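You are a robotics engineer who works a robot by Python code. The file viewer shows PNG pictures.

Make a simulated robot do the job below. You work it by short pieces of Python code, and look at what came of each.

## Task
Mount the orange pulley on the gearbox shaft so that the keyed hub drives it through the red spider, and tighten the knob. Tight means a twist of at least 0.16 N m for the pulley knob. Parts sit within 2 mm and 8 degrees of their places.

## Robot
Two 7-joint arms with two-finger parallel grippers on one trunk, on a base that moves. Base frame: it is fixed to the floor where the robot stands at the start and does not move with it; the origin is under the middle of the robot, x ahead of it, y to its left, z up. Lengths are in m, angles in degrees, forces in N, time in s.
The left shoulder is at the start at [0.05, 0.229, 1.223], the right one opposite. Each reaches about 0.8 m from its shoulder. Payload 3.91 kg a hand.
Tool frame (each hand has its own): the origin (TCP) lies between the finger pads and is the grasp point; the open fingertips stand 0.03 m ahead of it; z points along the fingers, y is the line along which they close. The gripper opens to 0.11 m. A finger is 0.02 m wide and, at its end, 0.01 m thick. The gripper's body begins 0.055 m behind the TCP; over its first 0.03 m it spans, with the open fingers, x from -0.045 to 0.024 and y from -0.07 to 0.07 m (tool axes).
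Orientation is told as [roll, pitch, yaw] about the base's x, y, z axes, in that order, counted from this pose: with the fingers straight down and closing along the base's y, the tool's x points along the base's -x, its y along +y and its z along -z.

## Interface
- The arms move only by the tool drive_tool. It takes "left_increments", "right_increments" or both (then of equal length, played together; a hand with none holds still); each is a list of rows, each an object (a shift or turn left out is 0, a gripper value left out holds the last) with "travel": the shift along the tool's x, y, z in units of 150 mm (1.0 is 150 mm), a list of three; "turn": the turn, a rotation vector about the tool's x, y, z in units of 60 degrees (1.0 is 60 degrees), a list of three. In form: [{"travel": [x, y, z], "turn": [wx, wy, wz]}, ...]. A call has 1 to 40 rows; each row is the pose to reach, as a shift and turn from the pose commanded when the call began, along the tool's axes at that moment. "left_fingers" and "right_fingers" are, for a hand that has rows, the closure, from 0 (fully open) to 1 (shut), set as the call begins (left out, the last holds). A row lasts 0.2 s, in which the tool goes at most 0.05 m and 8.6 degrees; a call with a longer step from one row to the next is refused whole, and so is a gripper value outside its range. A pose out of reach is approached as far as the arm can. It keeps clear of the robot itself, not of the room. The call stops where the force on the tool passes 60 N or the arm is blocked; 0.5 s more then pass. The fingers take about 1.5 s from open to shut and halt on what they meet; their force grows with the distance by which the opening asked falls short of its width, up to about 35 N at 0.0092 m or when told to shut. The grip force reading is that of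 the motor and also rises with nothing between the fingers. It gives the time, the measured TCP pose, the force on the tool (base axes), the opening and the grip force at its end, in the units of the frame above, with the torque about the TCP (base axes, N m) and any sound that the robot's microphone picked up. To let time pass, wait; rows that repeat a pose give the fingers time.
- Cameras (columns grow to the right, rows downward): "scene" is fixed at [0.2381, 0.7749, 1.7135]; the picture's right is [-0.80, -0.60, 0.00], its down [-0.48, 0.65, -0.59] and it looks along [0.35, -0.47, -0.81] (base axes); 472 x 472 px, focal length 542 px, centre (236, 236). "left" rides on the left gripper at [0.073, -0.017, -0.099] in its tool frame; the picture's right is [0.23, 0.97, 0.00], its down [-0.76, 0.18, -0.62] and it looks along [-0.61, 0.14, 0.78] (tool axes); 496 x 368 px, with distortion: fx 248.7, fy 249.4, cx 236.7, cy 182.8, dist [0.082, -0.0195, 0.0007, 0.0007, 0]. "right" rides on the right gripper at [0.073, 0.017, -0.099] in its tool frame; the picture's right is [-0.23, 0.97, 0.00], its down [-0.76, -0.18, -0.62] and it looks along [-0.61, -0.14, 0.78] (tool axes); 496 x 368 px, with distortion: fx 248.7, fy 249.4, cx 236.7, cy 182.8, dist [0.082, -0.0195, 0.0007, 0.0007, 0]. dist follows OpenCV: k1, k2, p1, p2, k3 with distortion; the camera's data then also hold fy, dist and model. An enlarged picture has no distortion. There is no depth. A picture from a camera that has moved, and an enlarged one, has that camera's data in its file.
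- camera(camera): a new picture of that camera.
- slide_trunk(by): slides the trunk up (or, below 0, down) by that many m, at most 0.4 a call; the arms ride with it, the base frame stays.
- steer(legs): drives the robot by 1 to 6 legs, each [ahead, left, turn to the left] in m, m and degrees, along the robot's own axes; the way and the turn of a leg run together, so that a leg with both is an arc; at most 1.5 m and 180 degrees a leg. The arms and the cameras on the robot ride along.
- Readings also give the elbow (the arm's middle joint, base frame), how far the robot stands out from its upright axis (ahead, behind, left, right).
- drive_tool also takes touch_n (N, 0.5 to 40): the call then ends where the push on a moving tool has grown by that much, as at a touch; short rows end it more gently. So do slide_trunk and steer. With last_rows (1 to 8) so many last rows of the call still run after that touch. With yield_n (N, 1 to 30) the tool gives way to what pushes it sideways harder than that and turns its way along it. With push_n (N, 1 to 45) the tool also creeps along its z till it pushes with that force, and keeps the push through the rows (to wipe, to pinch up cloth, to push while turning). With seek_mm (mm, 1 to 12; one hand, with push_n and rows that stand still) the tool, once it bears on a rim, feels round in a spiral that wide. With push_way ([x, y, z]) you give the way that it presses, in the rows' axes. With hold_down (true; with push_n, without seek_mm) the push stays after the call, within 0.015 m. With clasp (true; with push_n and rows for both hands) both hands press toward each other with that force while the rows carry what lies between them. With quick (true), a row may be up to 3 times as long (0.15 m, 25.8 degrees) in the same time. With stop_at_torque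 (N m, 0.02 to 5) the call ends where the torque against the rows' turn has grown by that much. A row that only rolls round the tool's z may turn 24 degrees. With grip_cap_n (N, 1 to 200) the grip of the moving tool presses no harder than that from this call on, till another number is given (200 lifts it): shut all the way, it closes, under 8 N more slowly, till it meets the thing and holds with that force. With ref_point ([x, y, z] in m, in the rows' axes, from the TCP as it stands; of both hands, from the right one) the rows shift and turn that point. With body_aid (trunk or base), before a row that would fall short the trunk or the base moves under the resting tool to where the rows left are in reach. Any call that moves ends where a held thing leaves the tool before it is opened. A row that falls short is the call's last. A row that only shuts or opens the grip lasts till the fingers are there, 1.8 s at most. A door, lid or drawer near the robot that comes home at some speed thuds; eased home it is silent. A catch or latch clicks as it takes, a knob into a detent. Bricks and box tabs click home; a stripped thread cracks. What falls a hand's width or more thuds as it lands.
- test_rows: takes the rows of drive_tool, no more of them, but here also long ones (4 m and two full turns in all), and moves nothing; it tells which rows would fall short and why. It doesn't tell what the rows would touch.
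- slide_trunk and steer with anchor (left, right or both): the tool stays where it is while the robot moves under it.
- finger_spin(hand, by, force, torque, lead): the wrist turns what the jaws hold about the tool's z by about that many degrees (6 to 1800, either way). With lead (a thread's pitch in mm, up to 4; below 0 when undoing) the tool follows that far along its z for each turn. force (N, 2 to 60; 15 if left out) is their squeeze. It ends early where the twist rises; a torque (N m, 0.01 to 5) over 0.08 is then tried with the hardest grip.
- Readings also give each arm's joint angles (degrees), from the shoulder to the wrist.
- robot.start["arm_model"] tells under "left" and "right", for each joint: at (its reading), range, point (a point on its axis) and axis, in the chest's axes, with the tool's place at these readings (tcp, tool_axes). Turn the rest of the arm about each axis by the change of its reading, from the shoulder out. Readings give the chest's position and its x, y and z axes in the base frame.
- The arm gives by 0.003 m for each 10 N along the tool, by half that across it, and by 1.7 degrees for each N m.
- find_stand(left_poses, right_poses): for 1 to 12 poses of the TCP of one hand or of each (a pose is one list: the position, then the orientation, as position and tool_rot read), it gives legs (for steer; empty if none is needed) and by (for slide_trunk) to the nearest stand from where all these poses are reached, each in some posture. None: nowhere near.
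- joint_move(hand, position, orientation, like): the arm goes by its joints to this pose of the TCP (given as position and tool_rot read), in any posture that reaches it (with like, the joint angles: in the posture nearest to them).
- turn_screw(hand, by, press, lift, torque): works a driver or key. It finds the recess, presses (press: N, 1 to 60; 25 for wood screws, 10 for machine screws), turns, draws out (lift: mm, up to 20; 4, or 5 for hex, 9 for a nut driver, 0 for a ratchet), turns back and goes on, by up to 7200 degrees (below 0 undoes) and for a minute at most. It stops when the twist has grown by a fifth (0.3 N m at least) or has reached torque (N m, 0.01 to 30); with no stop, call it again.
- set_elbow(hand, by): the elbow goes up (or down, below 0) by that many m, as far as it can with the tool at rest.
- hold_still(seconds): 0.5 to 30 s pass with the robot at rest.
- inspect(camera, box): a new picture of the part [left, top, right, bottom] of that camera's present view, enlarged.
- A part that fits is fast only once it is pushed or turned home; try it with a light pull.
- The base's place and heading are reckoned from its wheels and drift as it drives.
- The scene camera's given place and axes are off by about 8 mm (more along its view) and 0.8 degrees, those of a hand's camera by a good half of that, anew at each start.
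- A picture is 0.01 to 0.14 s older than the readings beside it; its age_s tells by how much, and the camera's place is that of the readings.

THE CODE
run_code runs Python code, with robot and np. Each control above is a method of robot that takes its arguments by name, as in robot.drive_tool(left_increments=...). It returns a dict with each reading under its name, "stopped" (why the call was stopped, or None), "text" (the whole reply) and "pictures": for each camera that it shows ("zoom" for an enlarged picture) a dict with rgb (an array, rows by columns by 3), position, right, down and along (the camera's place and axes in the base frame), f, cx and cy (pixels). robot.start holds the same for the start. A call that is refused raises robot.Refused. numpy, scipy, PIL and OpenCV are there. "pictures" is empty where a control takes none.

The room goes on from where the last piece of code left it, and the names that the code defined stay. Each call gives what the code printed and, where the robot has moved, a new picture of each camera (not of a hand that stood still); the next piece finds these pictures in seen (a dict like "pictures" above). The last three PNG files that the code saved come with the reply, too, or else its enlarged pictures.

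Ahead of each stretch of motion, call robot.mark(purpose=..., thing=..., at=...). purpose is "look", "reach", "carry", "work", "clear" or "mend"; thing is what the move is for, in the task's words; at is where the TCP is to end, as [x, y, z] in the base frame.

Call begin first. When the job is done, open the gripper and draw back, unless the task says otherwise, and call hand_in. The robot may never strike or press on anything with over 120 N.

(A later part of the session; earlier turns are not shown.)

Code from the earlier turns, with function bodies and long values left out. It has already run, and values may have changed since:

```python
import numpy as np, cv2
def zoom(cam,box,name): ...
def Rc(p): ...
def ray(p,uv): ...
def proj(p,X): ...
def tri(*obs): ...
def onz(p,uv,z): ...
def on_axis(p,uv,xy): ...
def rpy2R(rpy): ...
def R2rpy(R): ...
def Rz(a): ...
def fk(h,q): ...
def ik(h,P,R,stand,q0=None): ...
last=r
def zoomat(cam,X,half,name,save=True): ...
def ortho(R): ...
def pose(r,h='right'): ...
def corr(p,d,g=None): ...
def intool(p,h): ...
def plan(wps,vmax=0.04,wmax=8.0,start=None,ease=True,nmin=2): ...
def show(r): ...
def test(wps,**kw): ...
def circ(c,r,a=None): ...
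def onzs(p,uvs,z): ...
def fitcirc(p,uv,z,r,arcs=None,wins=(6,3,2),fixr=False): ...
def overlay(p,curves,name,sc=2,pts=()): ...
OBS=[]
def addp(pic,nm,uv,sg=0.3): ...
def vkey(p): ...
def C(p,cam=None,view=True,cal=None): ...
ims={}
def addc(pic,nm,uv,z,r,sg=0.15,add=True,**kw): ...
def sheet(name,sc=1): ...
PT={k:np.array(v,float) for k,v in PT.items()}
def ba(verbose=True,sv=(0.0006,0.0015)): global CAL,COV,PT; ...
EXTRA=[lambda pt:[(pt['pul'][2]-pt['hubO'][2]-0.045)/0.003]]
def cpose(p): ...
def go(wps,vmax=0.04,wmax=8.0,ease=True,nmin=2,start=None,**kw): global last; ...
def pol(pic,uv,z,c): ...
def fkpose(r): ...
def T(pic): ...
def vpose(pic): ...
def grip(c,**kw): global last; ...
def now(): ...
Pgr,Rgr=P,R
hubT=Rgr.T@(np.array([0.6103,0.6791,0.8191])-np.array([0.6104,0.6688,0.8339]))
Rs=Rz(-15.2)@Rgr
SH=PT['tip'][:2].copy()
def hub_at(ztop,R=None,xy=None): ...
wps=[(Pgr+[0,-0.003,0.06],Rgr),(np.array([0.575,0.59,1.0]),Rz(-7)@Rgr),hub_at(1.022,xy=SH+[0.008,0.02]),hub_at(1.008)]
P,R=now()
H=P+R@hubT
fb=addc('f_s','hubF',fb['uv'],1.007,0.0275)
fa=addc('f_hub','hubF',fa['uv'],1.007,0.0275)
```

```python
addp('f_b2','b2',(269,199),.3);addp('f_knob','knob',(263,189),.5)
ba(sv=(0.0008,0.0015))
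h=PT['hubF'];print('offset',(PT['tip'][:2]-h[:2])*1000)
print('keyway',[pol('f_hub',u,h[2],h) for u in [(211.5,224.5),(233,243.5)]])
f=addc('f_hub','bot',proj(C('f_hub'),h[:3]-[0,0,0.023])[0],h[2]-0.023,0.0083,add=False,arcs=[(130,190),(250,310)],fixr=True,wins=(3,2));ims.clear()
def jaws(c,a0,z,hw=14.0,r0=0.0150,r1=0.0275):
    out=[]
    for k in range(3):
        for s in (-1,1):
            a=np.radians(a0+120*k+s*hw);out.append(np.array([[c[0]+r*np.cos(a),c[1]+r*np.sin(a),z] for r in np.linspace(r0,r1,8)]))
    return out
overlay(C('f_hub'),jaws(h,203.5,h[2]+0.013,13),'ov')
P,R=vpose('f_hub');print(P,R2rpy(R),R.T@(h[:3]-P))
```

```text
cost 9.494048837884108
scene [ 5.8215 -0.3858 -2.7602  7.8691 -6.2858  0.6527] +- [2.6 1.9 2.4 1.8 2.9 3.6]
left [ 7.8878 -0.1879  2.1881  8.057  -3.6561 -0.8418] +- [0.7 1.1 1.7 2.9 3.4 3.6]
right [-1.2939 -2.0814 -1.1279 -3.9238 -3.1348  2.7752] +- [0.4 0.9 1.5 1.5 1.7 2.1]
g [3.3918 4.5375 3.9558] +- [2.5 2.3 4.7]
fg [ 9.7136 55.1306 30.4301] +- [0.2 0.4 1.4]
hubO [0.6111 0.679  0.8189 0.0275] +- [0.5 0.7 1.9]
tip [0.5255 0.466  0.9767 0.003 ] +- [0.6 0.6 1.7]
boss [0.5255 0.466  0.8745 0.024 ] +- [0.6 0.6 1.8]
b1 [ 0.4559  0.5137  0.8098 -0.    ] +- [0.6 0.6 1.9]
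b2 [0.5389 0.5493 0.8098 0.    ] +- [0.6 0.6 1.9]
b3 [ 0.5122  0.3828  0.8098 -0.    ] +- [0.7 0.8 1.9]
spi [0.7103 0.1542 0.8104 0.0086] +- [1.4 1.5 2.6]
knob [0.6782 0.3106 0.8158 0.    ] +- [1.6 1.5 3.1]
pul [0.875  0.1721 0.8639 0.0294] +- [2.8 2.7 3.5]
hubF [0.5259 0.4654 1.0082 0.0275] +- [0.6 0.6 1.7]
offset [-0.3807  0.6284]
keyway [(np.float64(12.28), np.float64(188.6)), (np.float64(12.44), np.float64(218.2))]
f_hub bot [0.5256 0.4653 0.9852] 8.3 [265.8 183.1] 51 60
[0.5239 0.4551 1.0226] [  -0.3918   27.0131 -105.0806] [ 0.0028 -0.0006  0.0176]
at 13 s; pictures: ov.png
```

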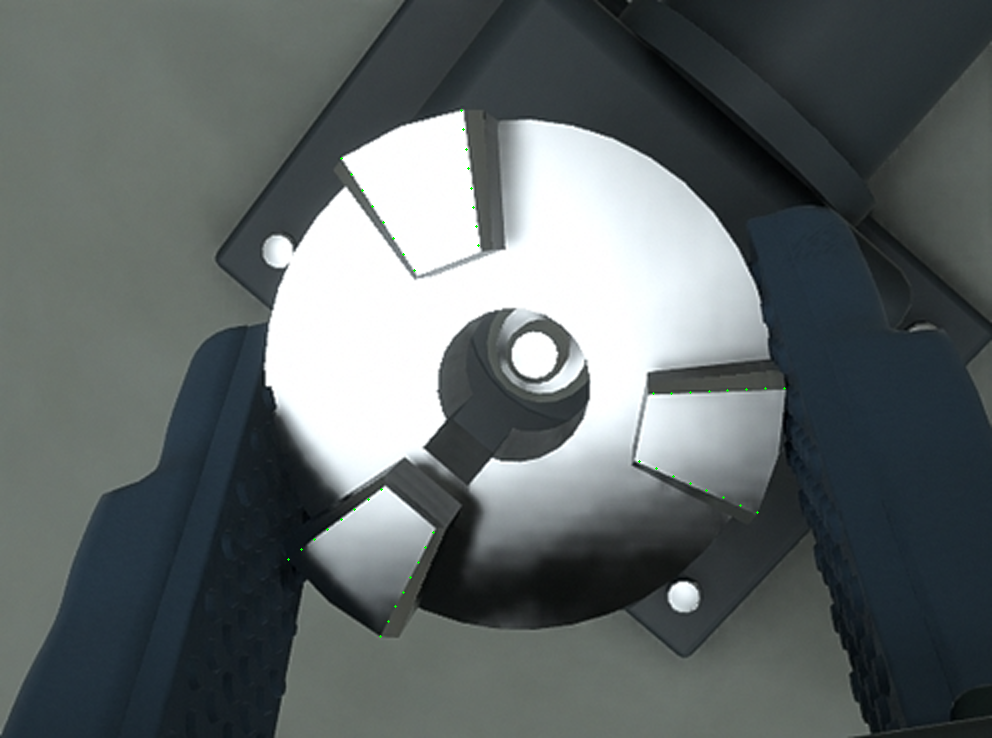

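```python
def rel(ds,Rt=None,yaws=None,**kw):
    """rows of base-frame shifts from the commanded pose"""
    global last
    P,R=now();rows=[]
    for i,d in enumerate(ds):
        row={'travel':[float(v) for v in R.T@np.array(d)/0.15]}
        if yaws is not None: row['turn']=[float(v) for v in R.T@np.array([0,0,yaws[i]])/60]
        rows.append(row)
    last=robot.drive_tool(right_increments=rows,**kw);show(last)
    P2,R2=now();print('tcp',P2,R2rpy(R2),'moved',(P2-P)*1000);return last
dz=np.cumsum([4,5,5,4,3,3,3]+[5]*16+[2,1,1,1,1,1])/1000;print(dz[-6:])
rel([[-0.0003,0.00065,-d] for d in dz],touch_n=8)
P,R=now();H=P+R@hubT;print('hub top',H)
zoomat('right',H,0.045,'g_hub')
zoomat('scene',H,0.06,'g_s')
```

```text
[0.109 0.11  0.111 0.112 0.113 0.114]
time_s: 19.2
right_position: [0.5239, 0.456, 0.9135]
right_tool_rot: [-0.3, 27.0, -104.9]
right_wrist_force: [2.1, -0.8, 3.4]
right_ft_torque: [-0.06, 0.04, 0.04]
right_finger_gap: 0.0534
right_gripper_force: 35.1
right_joint angles: [68.5, 54.0, -94.2, 120.9, -135.1, 61.9, 57.4]
right_elbow: [0.6535, 0.1231, 1.1478]
right joints allow a turn about the tool's z of: [170.0, -260.0]
chest position: [0.1356, 0.1995, 1.2224]
tcp [0.524  0.4563 0.912 ] [  -0.2627   27.0104 -104.9413] moved [   0.696     0.8764 -109.8456]
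hub top [0.5266 0.4664 0.8972]
at 19 s; pictures: scene, right, g_hub.png, g_s.png
```

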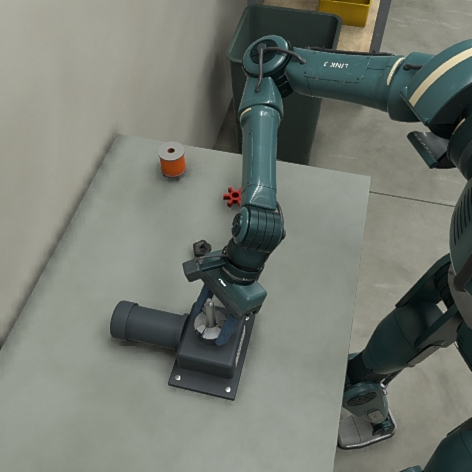

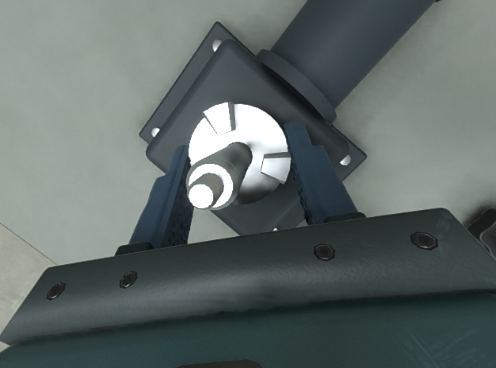

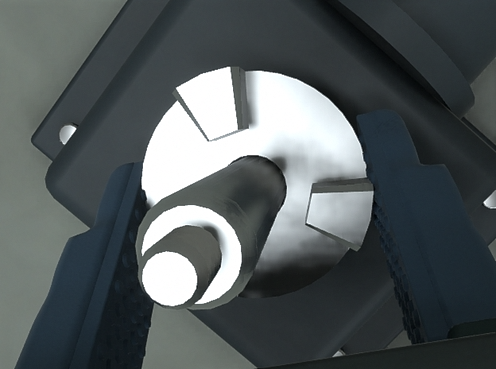

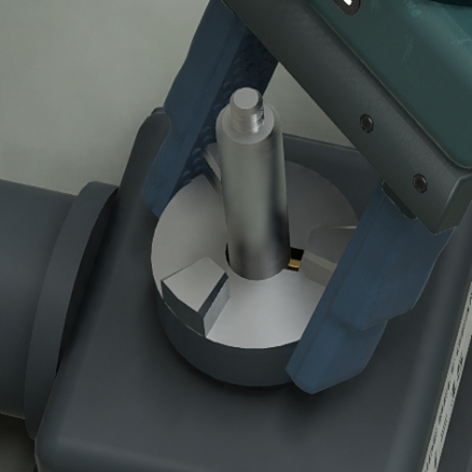

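```python
f=addc('g_s','h',(257,253),0.897,0.0275,add=False,wins=(8,4,2));print('hub top on axis',on_axis(C('g_s'),f['uv'],PT['tip'][:2]),PT['boss'][2])
addc('g_hub','tip',(169,278),PT['tip'][2],0.003,wins=(4,2),sg=0.08)
addp('g_hub','b1',(68,134),.6)
ims.clear()
s=PT['spi'];s=np.r_[onz(C('spi'),(239.4,221.8),s[2])]
print([pol('spi',u,s[2],s) for u in [(143,210),(143,226),(335,215),(336,230),(186,163),(206,155),(280,157),(299,166),(177,279),(199,290),(274,292),(297,283)]])
s2=onz(C('rspi'),(260.8,206.1),s[2])
print([pol('rspi',u,s[2],s2) for u in [(355,166),(361,190),(161,220),(166,237),(205,273),(233,279),(304,263),(325,250)]])
def spider(c,a0,z,hw,r0=0.013,r1=0.027):
    out=[]
    for k in range(6):
        out.append(circ([c[0],c[1],z],r1,np.linspace(a0+60*k-hw,a0+60*k+hw,6)))
        for sg in (-1,1):
            a=np.radians(a0+60*k+sg*hw);out.append(np.array([[c[0]+r*np.cos(a),c[1]+r*np.sin(a),z] for r in np.linspace(r0,r1,6)]))
    return out
overlay(C('spi'),spider(s,35.0,s[2],6.5)+[circ(s-[0,0,0.013],0.0086,np.arange(0,360,10))],'ov1')
overlay(C('rspi'),spider(s2,35.0,s[2],6.5)+[circ(s2-[0,0,0.013],0.0086,np.arange(0,360,10))],'ov2');
```

```text
g_s h [0.5261 0.4664 0.897 ] 27.55 [257.3 251.5] 121 180
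hub top on axis [0.526  0.4665 0.8973] 0.8745234040759958
g_hub tip [0.5254 0.4663 0.9767] 3.02 [169.6 279.1] 180 180
[(np.float64(27.44), np.float64(27.5)), (np.float64(27.02), np.float64(40.0)), (np.float64(26.91), np.float64(222.1)), (np.float64(27.2), np.float64(210.3)), (np.float64(26.75), np.float64(341.4)), (np.float64(26.79), np.float64(327.7)), (np.float64(26.78), np.float64(281.6)), (np.float64(26.74), np.float64(267.9)), (np.float64(27.08), np.float64(87.3)), (np.float64(27.24), np.float64(102.8)), (np.float64(27.4), np.float64(147.4)), (np.float64(27.55), np.float64(162.4))]
[(np.float64(26.83), np.float64(108.3)), (np.float64(27.32), np.float64(88.9)), (np.float64(27.57), np.float64(267.2)), (np.float64(26.89), np.float64(281.2)), (np.float64(26.58), np.float64(323.4)), (np.float64(26.71), np.float64(342.6)), (np.float64(26.84), np.float64(26.6)), (np.float64(27.11), np.float64(41.1))]
at 19 s; pictures: ov1.png, ov2.png
```

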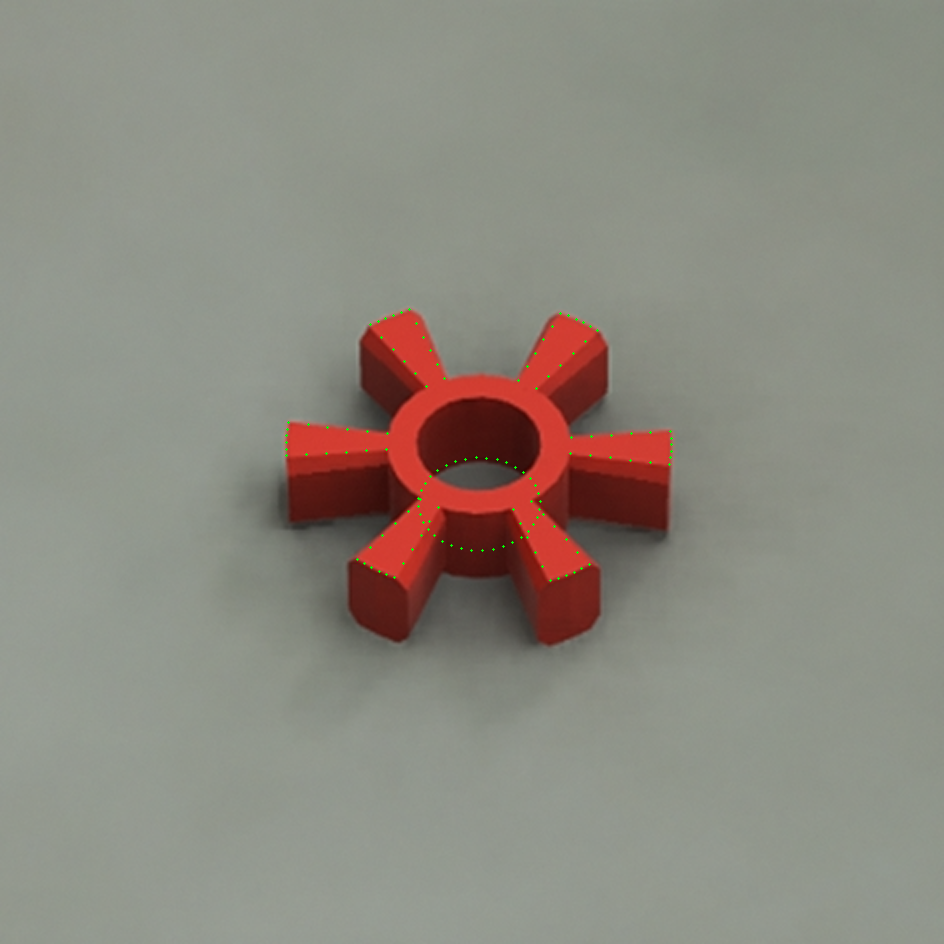

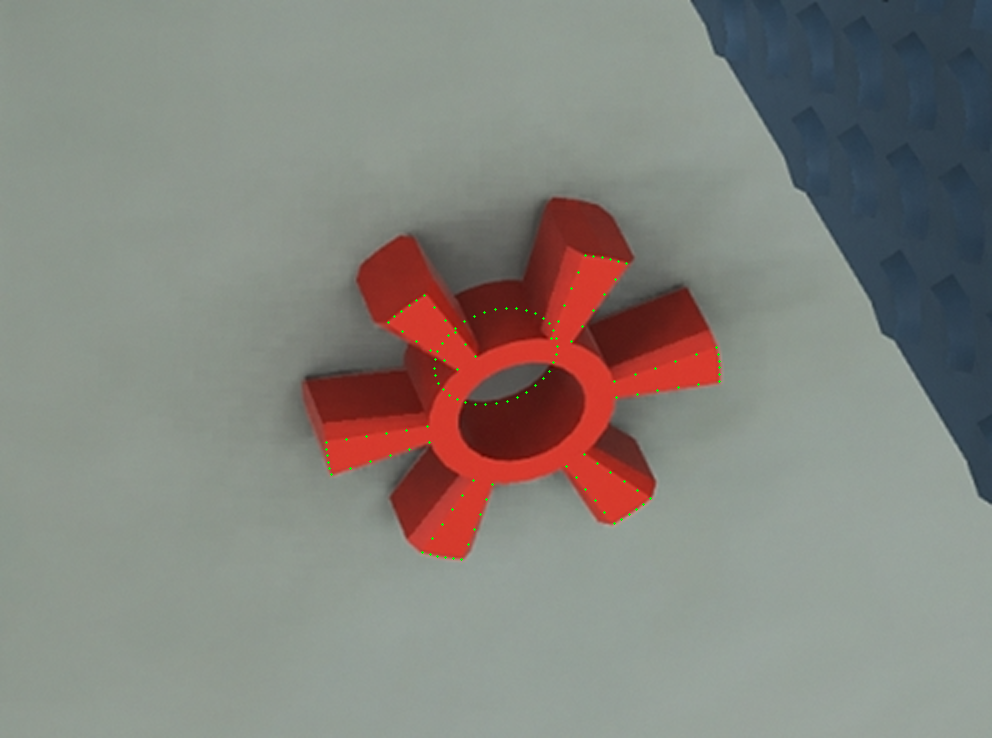

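```python
PT['hubS']=np.r_[PT['tip'][:2],0.8973,0.0275]
P,R=now()
robot.mark(purpose='clear',thing='keyed hub',at=[0.512,0.412,0.985])
grip(0.3)
Rsp=rpy2R([0,0,-115]);s=PT['spi']
Psp=np.array([s[0],s[1],s[2]-0.0095+0.0303])+Rsp@[0.004,0,0]
robot.mark(purpose='reach',thing='red spider',at=[float(v) for v in Psp])
go([(np.array([0.512,0.412,0.985]),R),(np.array([0.59,0.29,0.99]),rpy2R([0,15,-110])),(Psp+[0,0,0.06],Rsp)],vmax=0.035)
zoomat('right',s[:3],0.04,'h_spi')
zoomat('scene',PT['hubS'][:3]+[0,0,0.02],0.045,'h_s')
```

```text
time_s: 20.4
right_position: [0.5239, 0.4561, 0.9137]
right_tool_rot: [-0.2, 27.0, -104.9]
right_wrist_force: [-0.8, 1.1, -0.7]
right_mean force: [-0.06, -0.1, -0.79]
right_ft_torque: [0.06, 0.01, -0.03]
right_finger_gap: 0.0773
right_gripper_force: 0.1
right_joint angles: [68.5, 54.0, -94.1, 120.9, -134.9, 62.0, 57.3]
right_elbow: [0.6535, 0.1231, 1.1478]
right joints allow a turn about the tool's z of: [170.0, -260.0]
chest position: [0.1355, 0.1996, 1.2223]
13 rows
time_s: 23.5
right_position: [0.7109, 0.1569, 0.8883]
right_tool_rot: [0.3, -0.1, -115.0]
right_wrist_force: [1.1, 0.0, 0.0]
right_ft_torque: [-0.03, 0.0, 0.01]
right_finger_gap: 0.0773
right_gripper_force: 0.1
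right_joint angles: [64.4, 96.1, -93.8, 108.4, -97.5, 61.4, 4.2]
right_elbow: [0.6016, -0.0815, 1.225]
right joints allow a turn about the tool's z of: [160.0, -170.0]
chest position: [0.1346, 0.1985, 1.2198]
cam tcp [0.711  0.1566 0.8888] [   0.2634   -0.0065 -115.1018] err [-1.0569 -1.1452 -2.4405]
at 23 s; pictures: scene, right, h_spi.png, h_s.png
```

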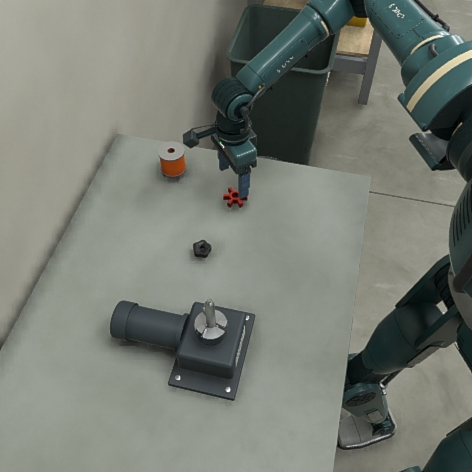

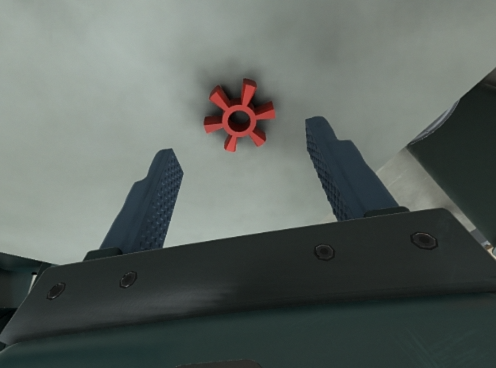

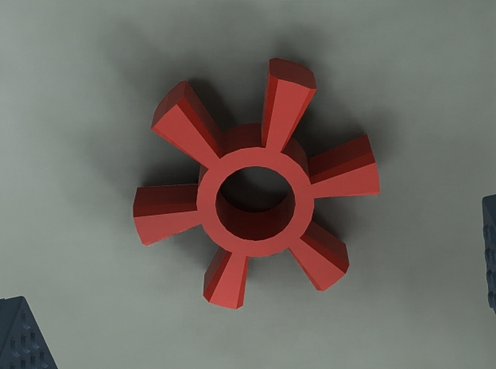

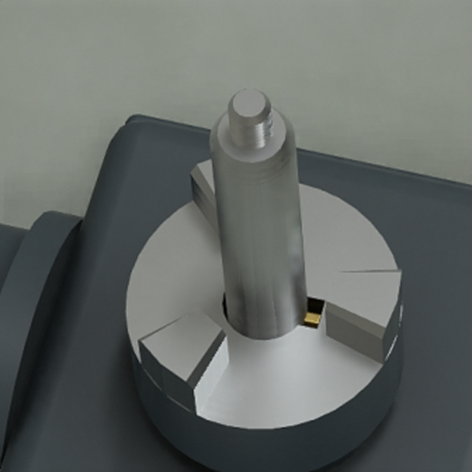

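```python
addc('h_spi','spi',(255,204),PT['spi'][2],0.0086);ims.clear()
ba(sv=(0.0008,0.0015))
s=PT['spi'];P,R=vpose('h_spi');print(P,R2rpy(R),now()[0])
f=addc('h_s','h',(264,302),0.8973,0.0275,add=False,wins=(8,4,2));ims.clear();print('hub top on axis',on_axis(C('h_s'),f['uv'],PT['tip'][:2]))
overlay(C('h_spi'),spider(s,35.0,s[2],6.5)+[circ(s[:3]-[0,0,0.014],0.0086,np.arange(0,360,10))],'ov1')
overlay(C('h_s'),jaws(f['c'],203.5,0.8973+0.013,13),'ov2');
```

```text
h_spi spi [0.7078 0.1516 0.8104] 8.78 [255.4 204.5] 180 180
cost 12.374471876945279
scene [ 4.0987 -0.6216 -5.2723  8.9629 -4.0298  2.4506] +- [2.3 1.9 2.  1.7 2.3 3.1]
left [ 8.0103  0.4436  0.7367  7.235  -4.461   0.3225] +- [0.7 1.  1.6 2.9 3.2 3.3]
right [-1.1928 -1.5177 -2.5962 -4.6123 -3.9689  3.6318] +- [0.4 0.8 1.4 1.4 1.6 1.9]
g [3.1053 4.1693 4.2296] +- [2.3 2.3 4.2]
fg [ 9.7626 55.3472 29.4731] +- [0.2 0.4 1.3]
hubO [0.6113 0.6785 0.8204 0.0275] +- [0.5 0.7 1.8]
tip [0.5253 0.4656 0.9782 0.003 ] +- [0.5 0.5 1.6]
boss [0.5253 0.4656 0.8761 0.024 ] +- [0.5 0.5 1.7]
b1 [ 0.4556  0.5135  0.8115 -0.    ] +- [0.5 0.6 1.7]
b2 [0.5388 0.5489 0.8115 0.    ] +- [0.5 0.5 1.7]
b3 [ 0.5118  0.3823  0.8115 -0.    ] +- [0.6 0.6 1.7]
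spi [0.7089 0.1535 0.8134 0.0086] +- [0.8 1.  2.1]
knob [0.6773 0.31   0.8181 0.    ] +- [1.4 1.3 3. ]
pul [0.8747 0.1701 0.8654 0.0295] +- [2.7 2.5 3.5]
hubF [0.5257 0.465  1.0097 0.0275] +- [0.5 0.5 1.6]
[0.7112 0.157  0.889 ] [   0.2531    0.0437 -115.1868] [0.711  0.1566 0.8888]
h_s h [0.5262 0.4654 0.8973] 27.64 [264.3 302.6] 151 180
hub top on axis [0.5257 0.4659 0.8988]
at 23 s; pictures: ov1.png, ov2.png
```

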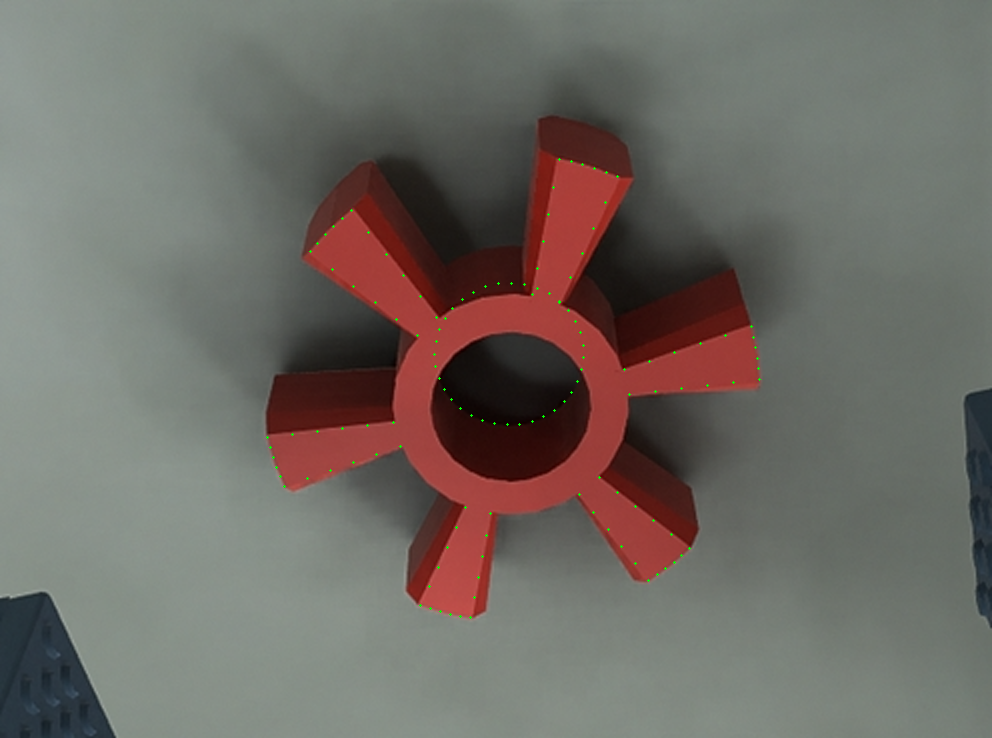

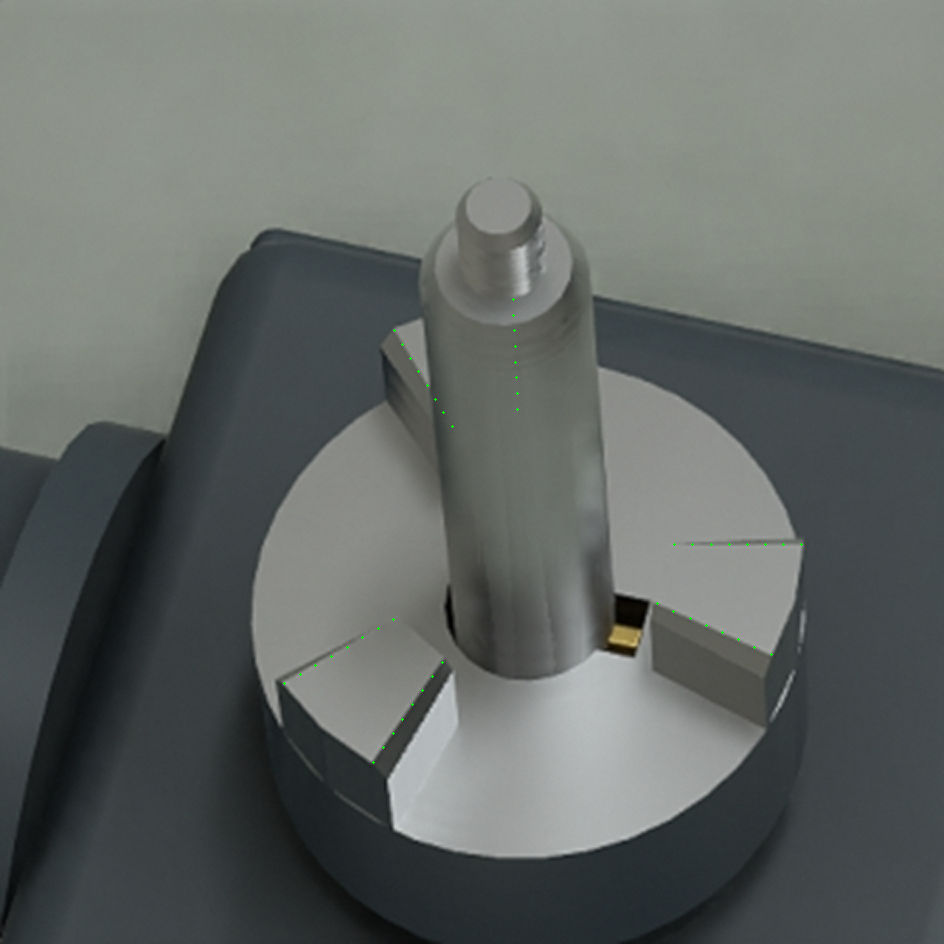

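```python
Psp=np.array([s[0],s[1],s[2]-0.0105+0.0297])+Rsp@[0.004,0,0];print(Psp)
robot.mark(purpose='reach',thing='red spider',at=[float(v) for v in Psp])
go([(Psp,Rsp)],vmax=0.016,start=vpose('h_spi'),right_fingers=0.38)
zoomat('right',s[:3],0.04,'i_spi')
f=addc('i_spi','spi',proj(C('i_spi'),s[:3])[0],s[2],0.0086,wins=(10,5,2));ims.clear()
ba(sv=(0.0008,0.0015))
P,R=vpose('i_spi');print('spider top in tool',R.T@(PT['spi'][:3]-P))
```

```text
[0.7106 0.1571 0.8326]
4 rows
time_s: 24.9
right_position: [0.7081, 0.1557, 0.832]
right_tool_rot: [-0.2, 0.1, -115.2]
right_wrist_force: [0.2, 0.8, 1.0]
right_ft_torque: [0.02, 0.0, 0.01]
right_finger_gap: 0.0684
right_gripper_force: 0.2
right_joint angles: [59.0, 90.4, -97.9, 102.7, -99.6, 52.0, 5.6]
right_elbow: [0.6102, -0.0583, 1.2107]
right joints allow a turn about the tool's z of: [160.0, -170.0]
chest position: [0.1346, 0.1985, 1.2198]
cam tcp [0.7088 0.1563 0.8318] [  -0.2076    0.1586 -115.1704] err [-1.8616 -0.7611 -0.7721]
i_spi spi [0.7092 0.1535 0.8134] 8.69 [257.4 188. ] 180 180
cost 12.473391601014967
scene [ 4.173  -0.462  -5.2463  9.1071 -4.0892  2.5007] +- [2.3 1.8 1.8 1.6 2.2 2.9]
left [ 8.0247  0.399   0.7868  7.1834 -4.52    0.2968] +- [0.7 1.  1.5 2.8 3.2 3.3]
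right [-1.214  -1.5523 -2.5264 -4.6322 -3.8341  3.4542] +- [0.4 0.8 1.3 1.4 1.5 1.8]
g [3.3018 4.0289 4.5422] +- [2.2 2.2 4. ]
fg [ 9.761  55.3373 29.5218] +- [0.2 0.3 1.2]
hubO [0.6113 0.6785 0.8204 0.0275] +- [0.5 0.6 1.7]
tip [0.5253 0.4656 0.9781 0.003 ] +- [0.5 0.5 1.6]
boss [0.5253 0.4656 0.876  0.024 ] +- [0.5 0.5 1.7]
b1 [ 0.4557  0.5135  0.8115 -0.    ] +- [0.5 0.5 1.7]
b2 [0.5388 0.5489 0.8115 0.    ] +- [0.5 0.5 1.7]
b3 [ 0.5119  0.3823  0.8115 -0.    ] +- [0.6 0.6 1.7]
spi [0.7091 0.1535 0.8134 0.0087] +- [0.7 0.9 1.8]
knob [0.6774 0.3101 0.8181 0.    ] +- [1.4 1.3 2.9]
pul [0.8749 0.1701 0.8654 0.0295] +- [2.7 2.4 3.5]
hubF [0.5257 0.465  1.0096 0.0275] +- [0.5 0.5 1.6]
spider top in tool [-0.0033  0.0015  0.0184]
at 25 s; pictures: scene, right, i_spi.png
```

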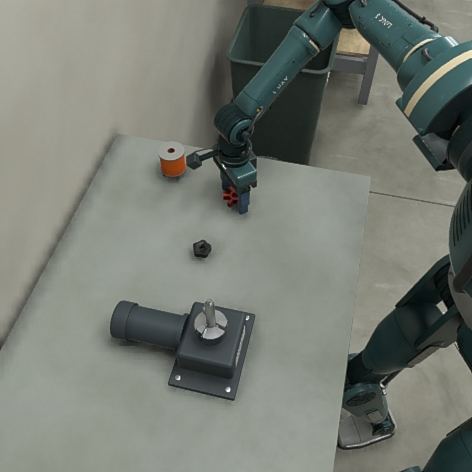

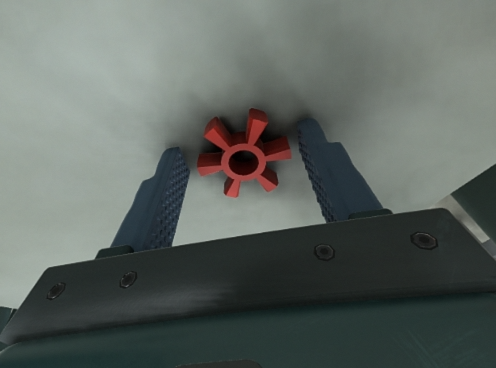

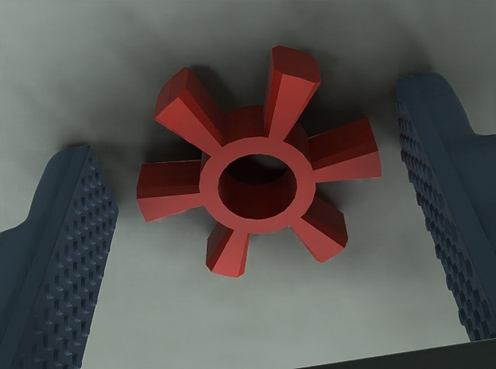

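```python
row={'travel':[0.001/0.15,0.001/0.15,-0.001/0.15]}
last=robot.drive_tool(right_increments=[row]*4,right_fingers=1.0,grip_cap_n=14);show(last)
zoomat('right',s[:3],0.04,'j_spi',save=False)
zoomat('scene',s[:3],0.05,'j_s')
p=T('j_spi');f=fitcirc(p,proj(p,np.array([-0.0043,0,0.0194]))[0],0.0194,0.0087,wins=(10,5,2));print(f)
spT=f['c'];overlay(p,spider(spT,30,spT[2],6.5)+[circ(spT+[0,0,0.014],0.0087,np.arange(0,360,10))],'ov1')
Pgr,Rgr=now();print(Pgr,R2rpy(Rgr))
```

```text
time_s: 26.0
right_position: [0.7109, 0.1574, 0.8321]
right_tool_rot: [-0.2, 0.3, -115.1]
right_wrist_force: [0.0, -0.6, 0.5]
right_mean force: [0.02, -0.14, 0.02]
right_ft_torque: [-0.01, 0.0, -0.03]
right_finger_gap: 0.0533
right_gripper_force: 12.6
right_joint angles: [59.1, 90.4, -97.7, 102.5, -99.3, 52.2, 5.2]
right_elbow: [0.6102, -0.0583, 1.2107]
right joints allow a turn about the tool's z of: [160.0, -170.0]
chest position: [0.1347, 0.1985, 1.2198]
{'c': array([-0.0042, -0.0001,  0.0194]), 'r': np.float64(0.008648030889339057), 'uv': array([256.5267, 192.8387]), 'ang': np.float64(0.05975537339326883), 'inl': 180, 'n': 180}
[0.7105 0.1569 0.8328] [  -0.1987    0.2302 -115.1398]
at 26 s; pictures: scene, right, j_s.png, ov1.png
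```

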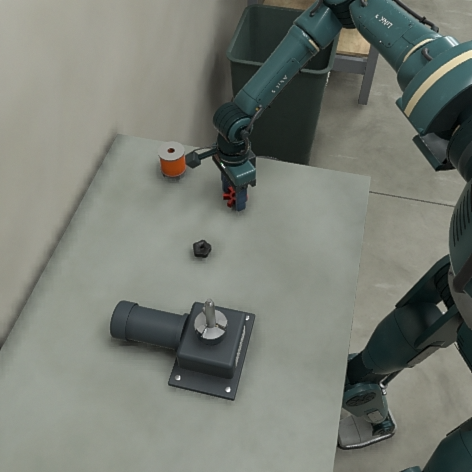

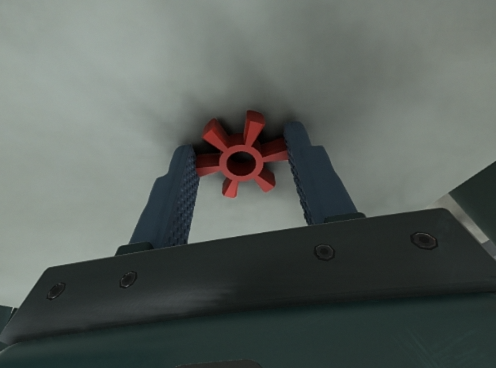

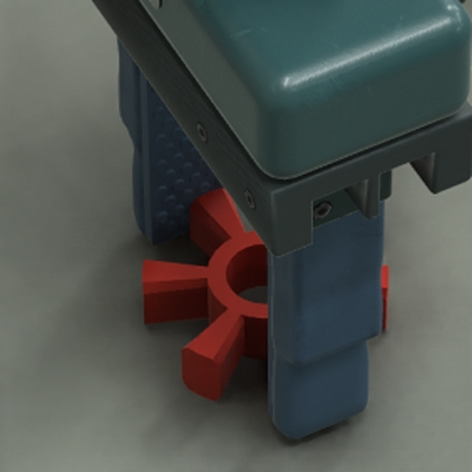

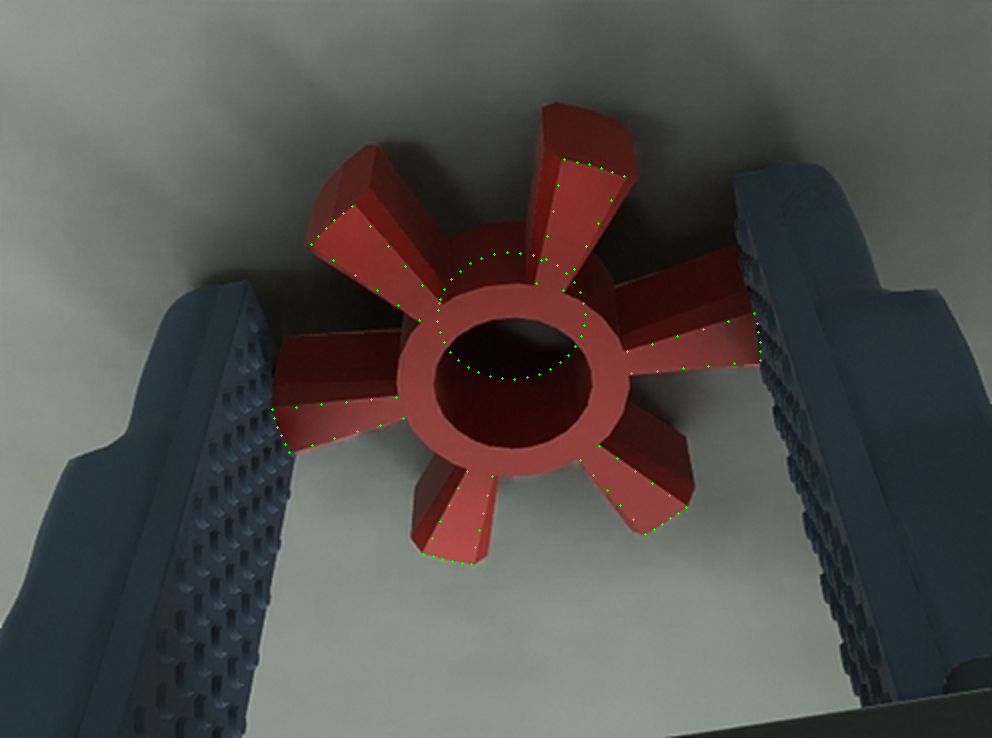

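```python
Rs=rpy2R([0,0,-96.5]);SH=PT['tip'][:2].copy()
def part_at(pT,ztop,R,dxy=(0,0)): return np.array([SH[0]+dxy[0],SH[1]+dxy[1],ztop])-R@pT,R
wps=[(Pgr+[-0.004,0.008,0.045],Rgr),(np.array([0.62,0.31,1.0]),rpy2R([0,0,-105])),part_at(spT,1.012,Rs,(0.012,-0.022)),part_at(spT,0.998,Rs)]
test(wps+[part_at(spT,0.912,Rs)],start=now())
robot.mark(purpose='carry',thing='red spider',at=[float(v) for v in part_at(spT,0.9128,Rs)[0]])
go(wps,vmax=0.035)
P,R=now();H=P+R@spT;print('spider top',H)
zoomat('right',H,0.04,'k_spi')
zoomat('scene',H-[0,0,0.02],0.05,'k_s')
```

```text
every row is in reach
13 rows
time_s: 29.1
right_position: [0.5239, 0.4702, 1.0149]
right_tool_rot: [0.1, -0.3, -96.2]
right_wrist_force: [0.2, -0.6, -0.1]
right_ft_torque: [-0.02, -0.06, 0.01]
right_finger_gap: 0.0532
right_gripper_force: 12.0
right_joint angles: [83.9, 41.7, -85.4, 105.0, -94.1, 92.1, 34.4]
right_elbow: [0.6486, 0.1974, 1.1978]
right joints allow a turn about the tool's z of: [140.0, -200.0]
chest position: [0.1354, 0.1987, 1.2231]
cam tcp [0.5249 0.4701 1.0158] [  0.0969  -0.3253 -96.3547] err [-0.9407  0.2505 -1.6229]
spider top [0.5244 0.4657 0.9964]
at 29 s; pictures: scene, right, k_spi.png, k_s.png
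```

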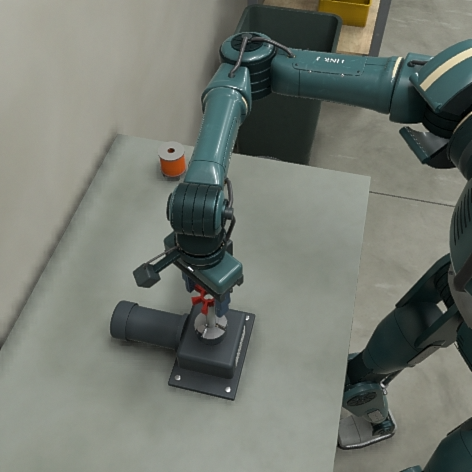

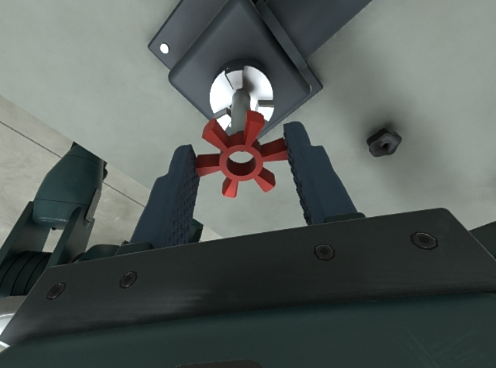

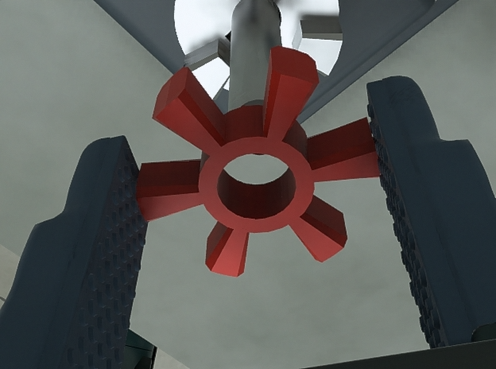

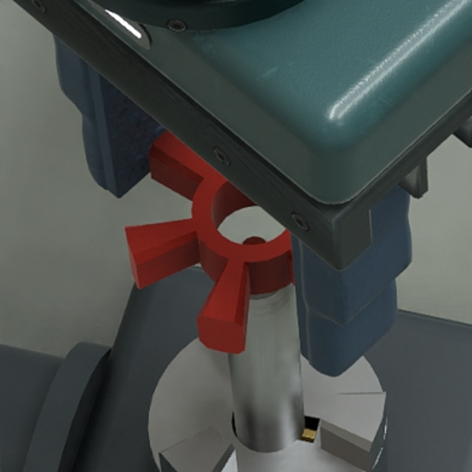

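```python
PT['hubS']=np.r_[0.5257,0.4659,0.8988,0.0275]
zoomat('right',PT['hubS'][:3],0.04,'k_hub',save=False);zoomat('right',PT['b1'][:3],0.025,'k_b1');zoomat('right',PT['knob'][:3],0.03,'k_knob')
addc('h_s','hubS',(264.3,302.6),0.8988,0.0275)
addc('k_hub','hubS',proj(C('k_hub'),PT['hubS'][:3])[0],0.8988,0.0275,wins=(10,5,2))
addc('k_spi','spiK',(256.5,186),H[2],0.0087);addc('k_s','spiK',(250,211),H[2],0.0087,arcs=[(0,200)])
PT['spiK']=np.r_[H,0.0087]
EXTRA.append(lambda pt:[(pt['hubS'][3]-pt['hubO'][3])/0.00002,(pt['spiK'][3]-pt['spi'][3])/0.00002]+list((pt['hubS'][:2]-pt['tip'][:2])/0.0003))
sheet('fit')
```

```text
h_s hubS [0.5257 0.466  0.8988] 27.59 [264.3 302.6] 153 180
k_hub hubS [0.5263 0.4653 0.8988] 27.53 [261.  188.6] 113 180
k_spi spiK [0.5246 0.4655 0.9964] 8.7 [256.5 187.5] 173 180
k_s spiK [0.5244 0.4663 0.9964] 8.72 [252.  209.2] 90 100
at 29 s; pictures: k_b1.png, k_knob.png, fit.png
```

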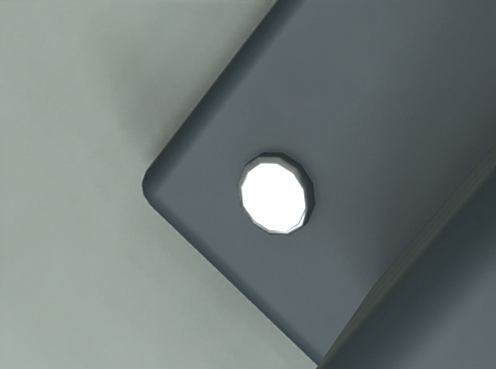

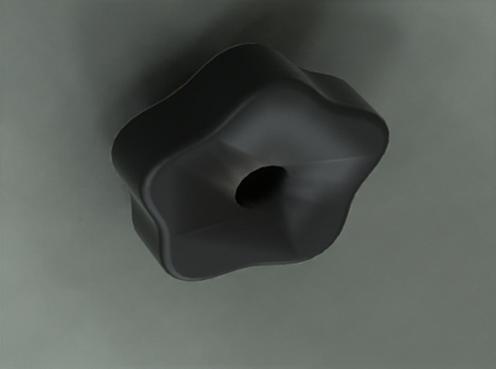

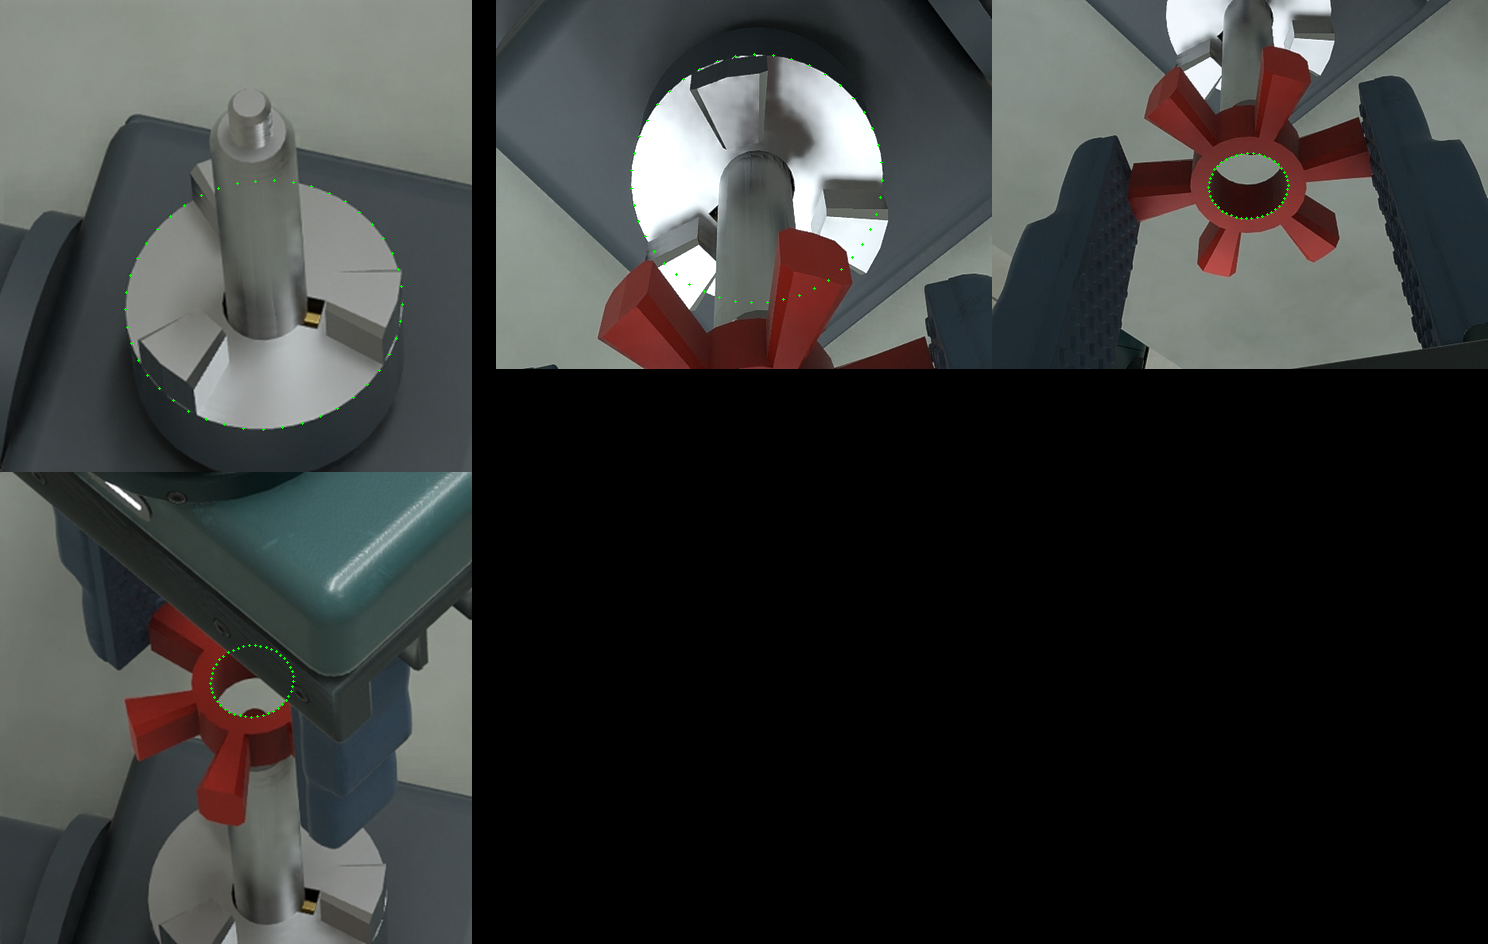

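```python
addp('k_b1','b1',(274,198),.3);addp('k_knob','knob',(260.5,187),.5)
ba(sv=(0.0008,0.0015))
k=PT['spiK'];off=PT['tip'][:2]-k[:2];print('offset',off*1000,'travel',k[2]-0.014-PT['hubS'][2])
overlay(C('k_spi'),spider(k,53.5,k[2],6.5)+jaws(PT['hubS'],203.5,PT['hubS'][2]+.013,13),'ov1')
overlay(C('k_s'),spider(k,53.5,k[2],6.5)+jaws(PT['hubS'],203.5,PT['hubS'][2]+.013,13),'ov2');
```

```text
cost 14.603649811671879
scene [ 4.2497 -0.8234 -5.4307  8.887  -3.9877  2.1302] +- [2.2 1.6 1.7 1.4 2.1 2.8]
left [ 8.0045  0.5739  0.5173  7.4592 -4.4026 -0.0864] +- [0.7 0.9 1.4 2.8 3.1 3.2]
right [-1.1928 -1.4199 -2.8399 -4.7872 -3.9684  3.0271] +- [0.3 0.7 1.1 1.3 1.5 1.7]
g [3.5056 4.0822 4.358 ] +- [2.  2.1 3.7]
fg [ 9.7702 55.3805 29.3083] +- [0.2 0.3 1.2]
hubO [0.6113 0.6784 0.8207 0.0275] +- [0.5 0.6 1.5]
tip [0.5255 0.4655 0.9784 0.003 ] +- [0.4 0.4 1.4]
boss [0.5254 0.4655 0.8763 0.024 ] +- [0.4 0.4 1.5]
b1 [ 0.4558  0.5133  0.8117 -0.    ] +- [0.4 0.5 1.5]
b2 [0.5389 0.5487 0.8117 0.    ] +- [0.4 0.5 1.5]
b3 [0.512  0.3822 0.8117 0.    ] +- [0.5 0.5 1.5]
spi [0.7091 0.1535 0.8137 0.0087] +- [0.6 0.8 1.6]
knob [ 0.6773  0.3101  0.8188 -0.    ] +- [1.1 1.1 2.4]
pul [0.8748 0.1702 0.8657 0.0295] +- [2.6 2.4 3.4]
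hubF [0.5258 0.4649 1.0099 0.0275] +- [0.5 0.5 1.4]
hubS [0.5257 0.4658 0.8992 0.0275] +- [0.4 0.5 1.5]
spiK [0.5242 0.4665 0.9974 0.0087] +- [0.5 0.5 1.4]
offset [ 1.2114 -0.9962] travel 0.08424133411967005
at 29 s; pictures: ov1.png, ov2.png
```

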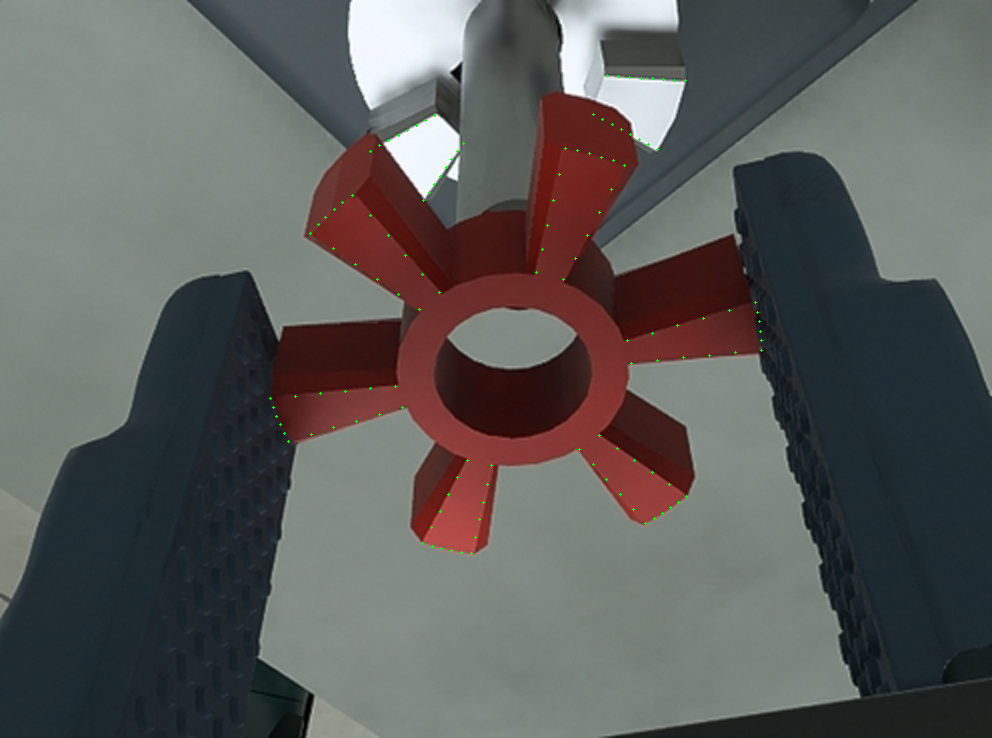

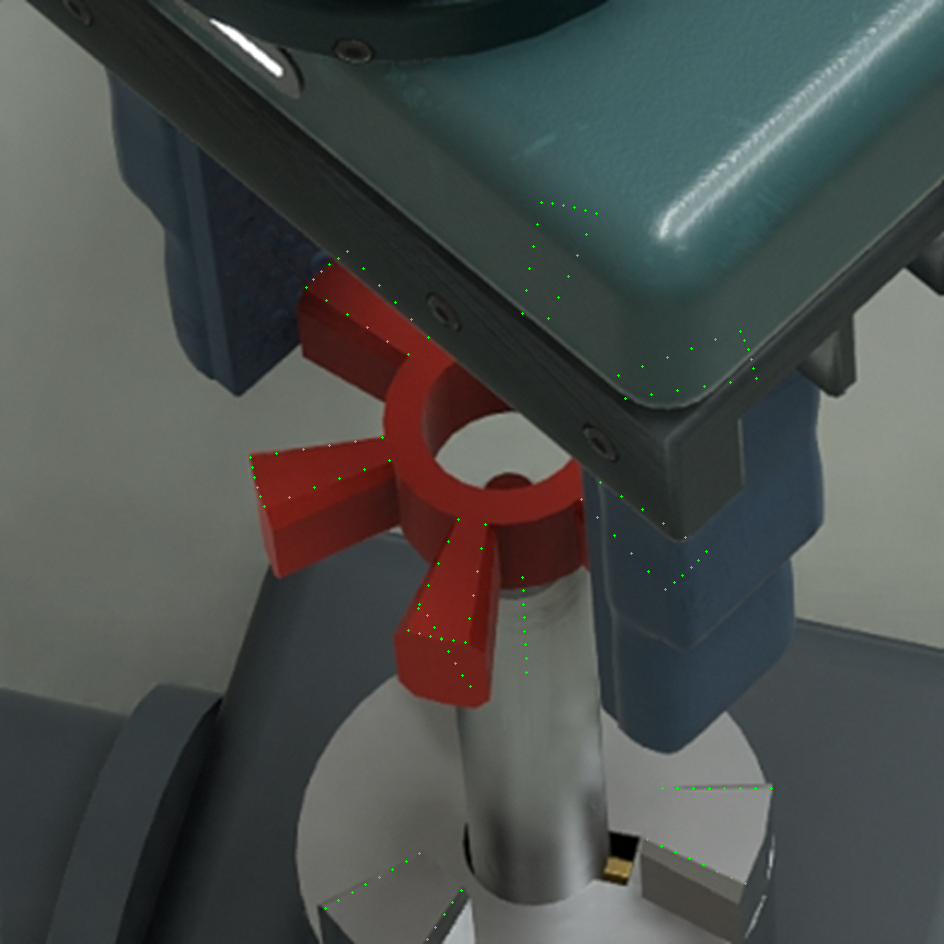

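```python
dz=np.cumsum([3,4,4,3,3,3]+[5]*9+[3,3,3,3,3,2,1,1,1,1,1])/1000;print(dz[-6:])
rel([[0.0012,-0.0009,-d] for d in dz],touch_n=5)
P,R=now();H=P+R@spT;print('spider top',H)
zoomat('right',H,0.04,'l_spi')
zoomat('scene',H,0.045,'l_s')
```

```text
[0.082 0.083 0.084 0.085 0.086 0.087]
time_s: 34.7
right_position: [0.5259, 0.4692, 0.9334]
right_tool_rot: [0.1, -0.3, -96.2]
right_wrist_force: [0.2, -0.3, 0.7]
right_ft_torque: [0.02, 0.03, 0.01]
right_finger_gap: 0.0532
right_gripper_force: 12.7
right_joint angles: [76.9, 40.9, -91.2, 102.1, -101.6, 83.0, 33.2]
right_elbow: [0.6409, 0.1957, 1.1678]
right joints allow a turn about the tool's z of: [140.0, -200.0]
chest position: [0.1366, 0.1981, 1.2226]
stopped in row 26 (right hand): the force on the tool changed by as much as was asked; the commanded pose now lies on the row's line, as far along as the tool got
tcp [0.5271 0.4689 0.9332] [  0.0696  -0.326  -96.273 ] moved [  2.1948  -1.1095 -82.5285]
spider top [0.5266 0.4646 0.9139]
at 35 s; pictures: scene, right, l_spi.png, l_s.png
```

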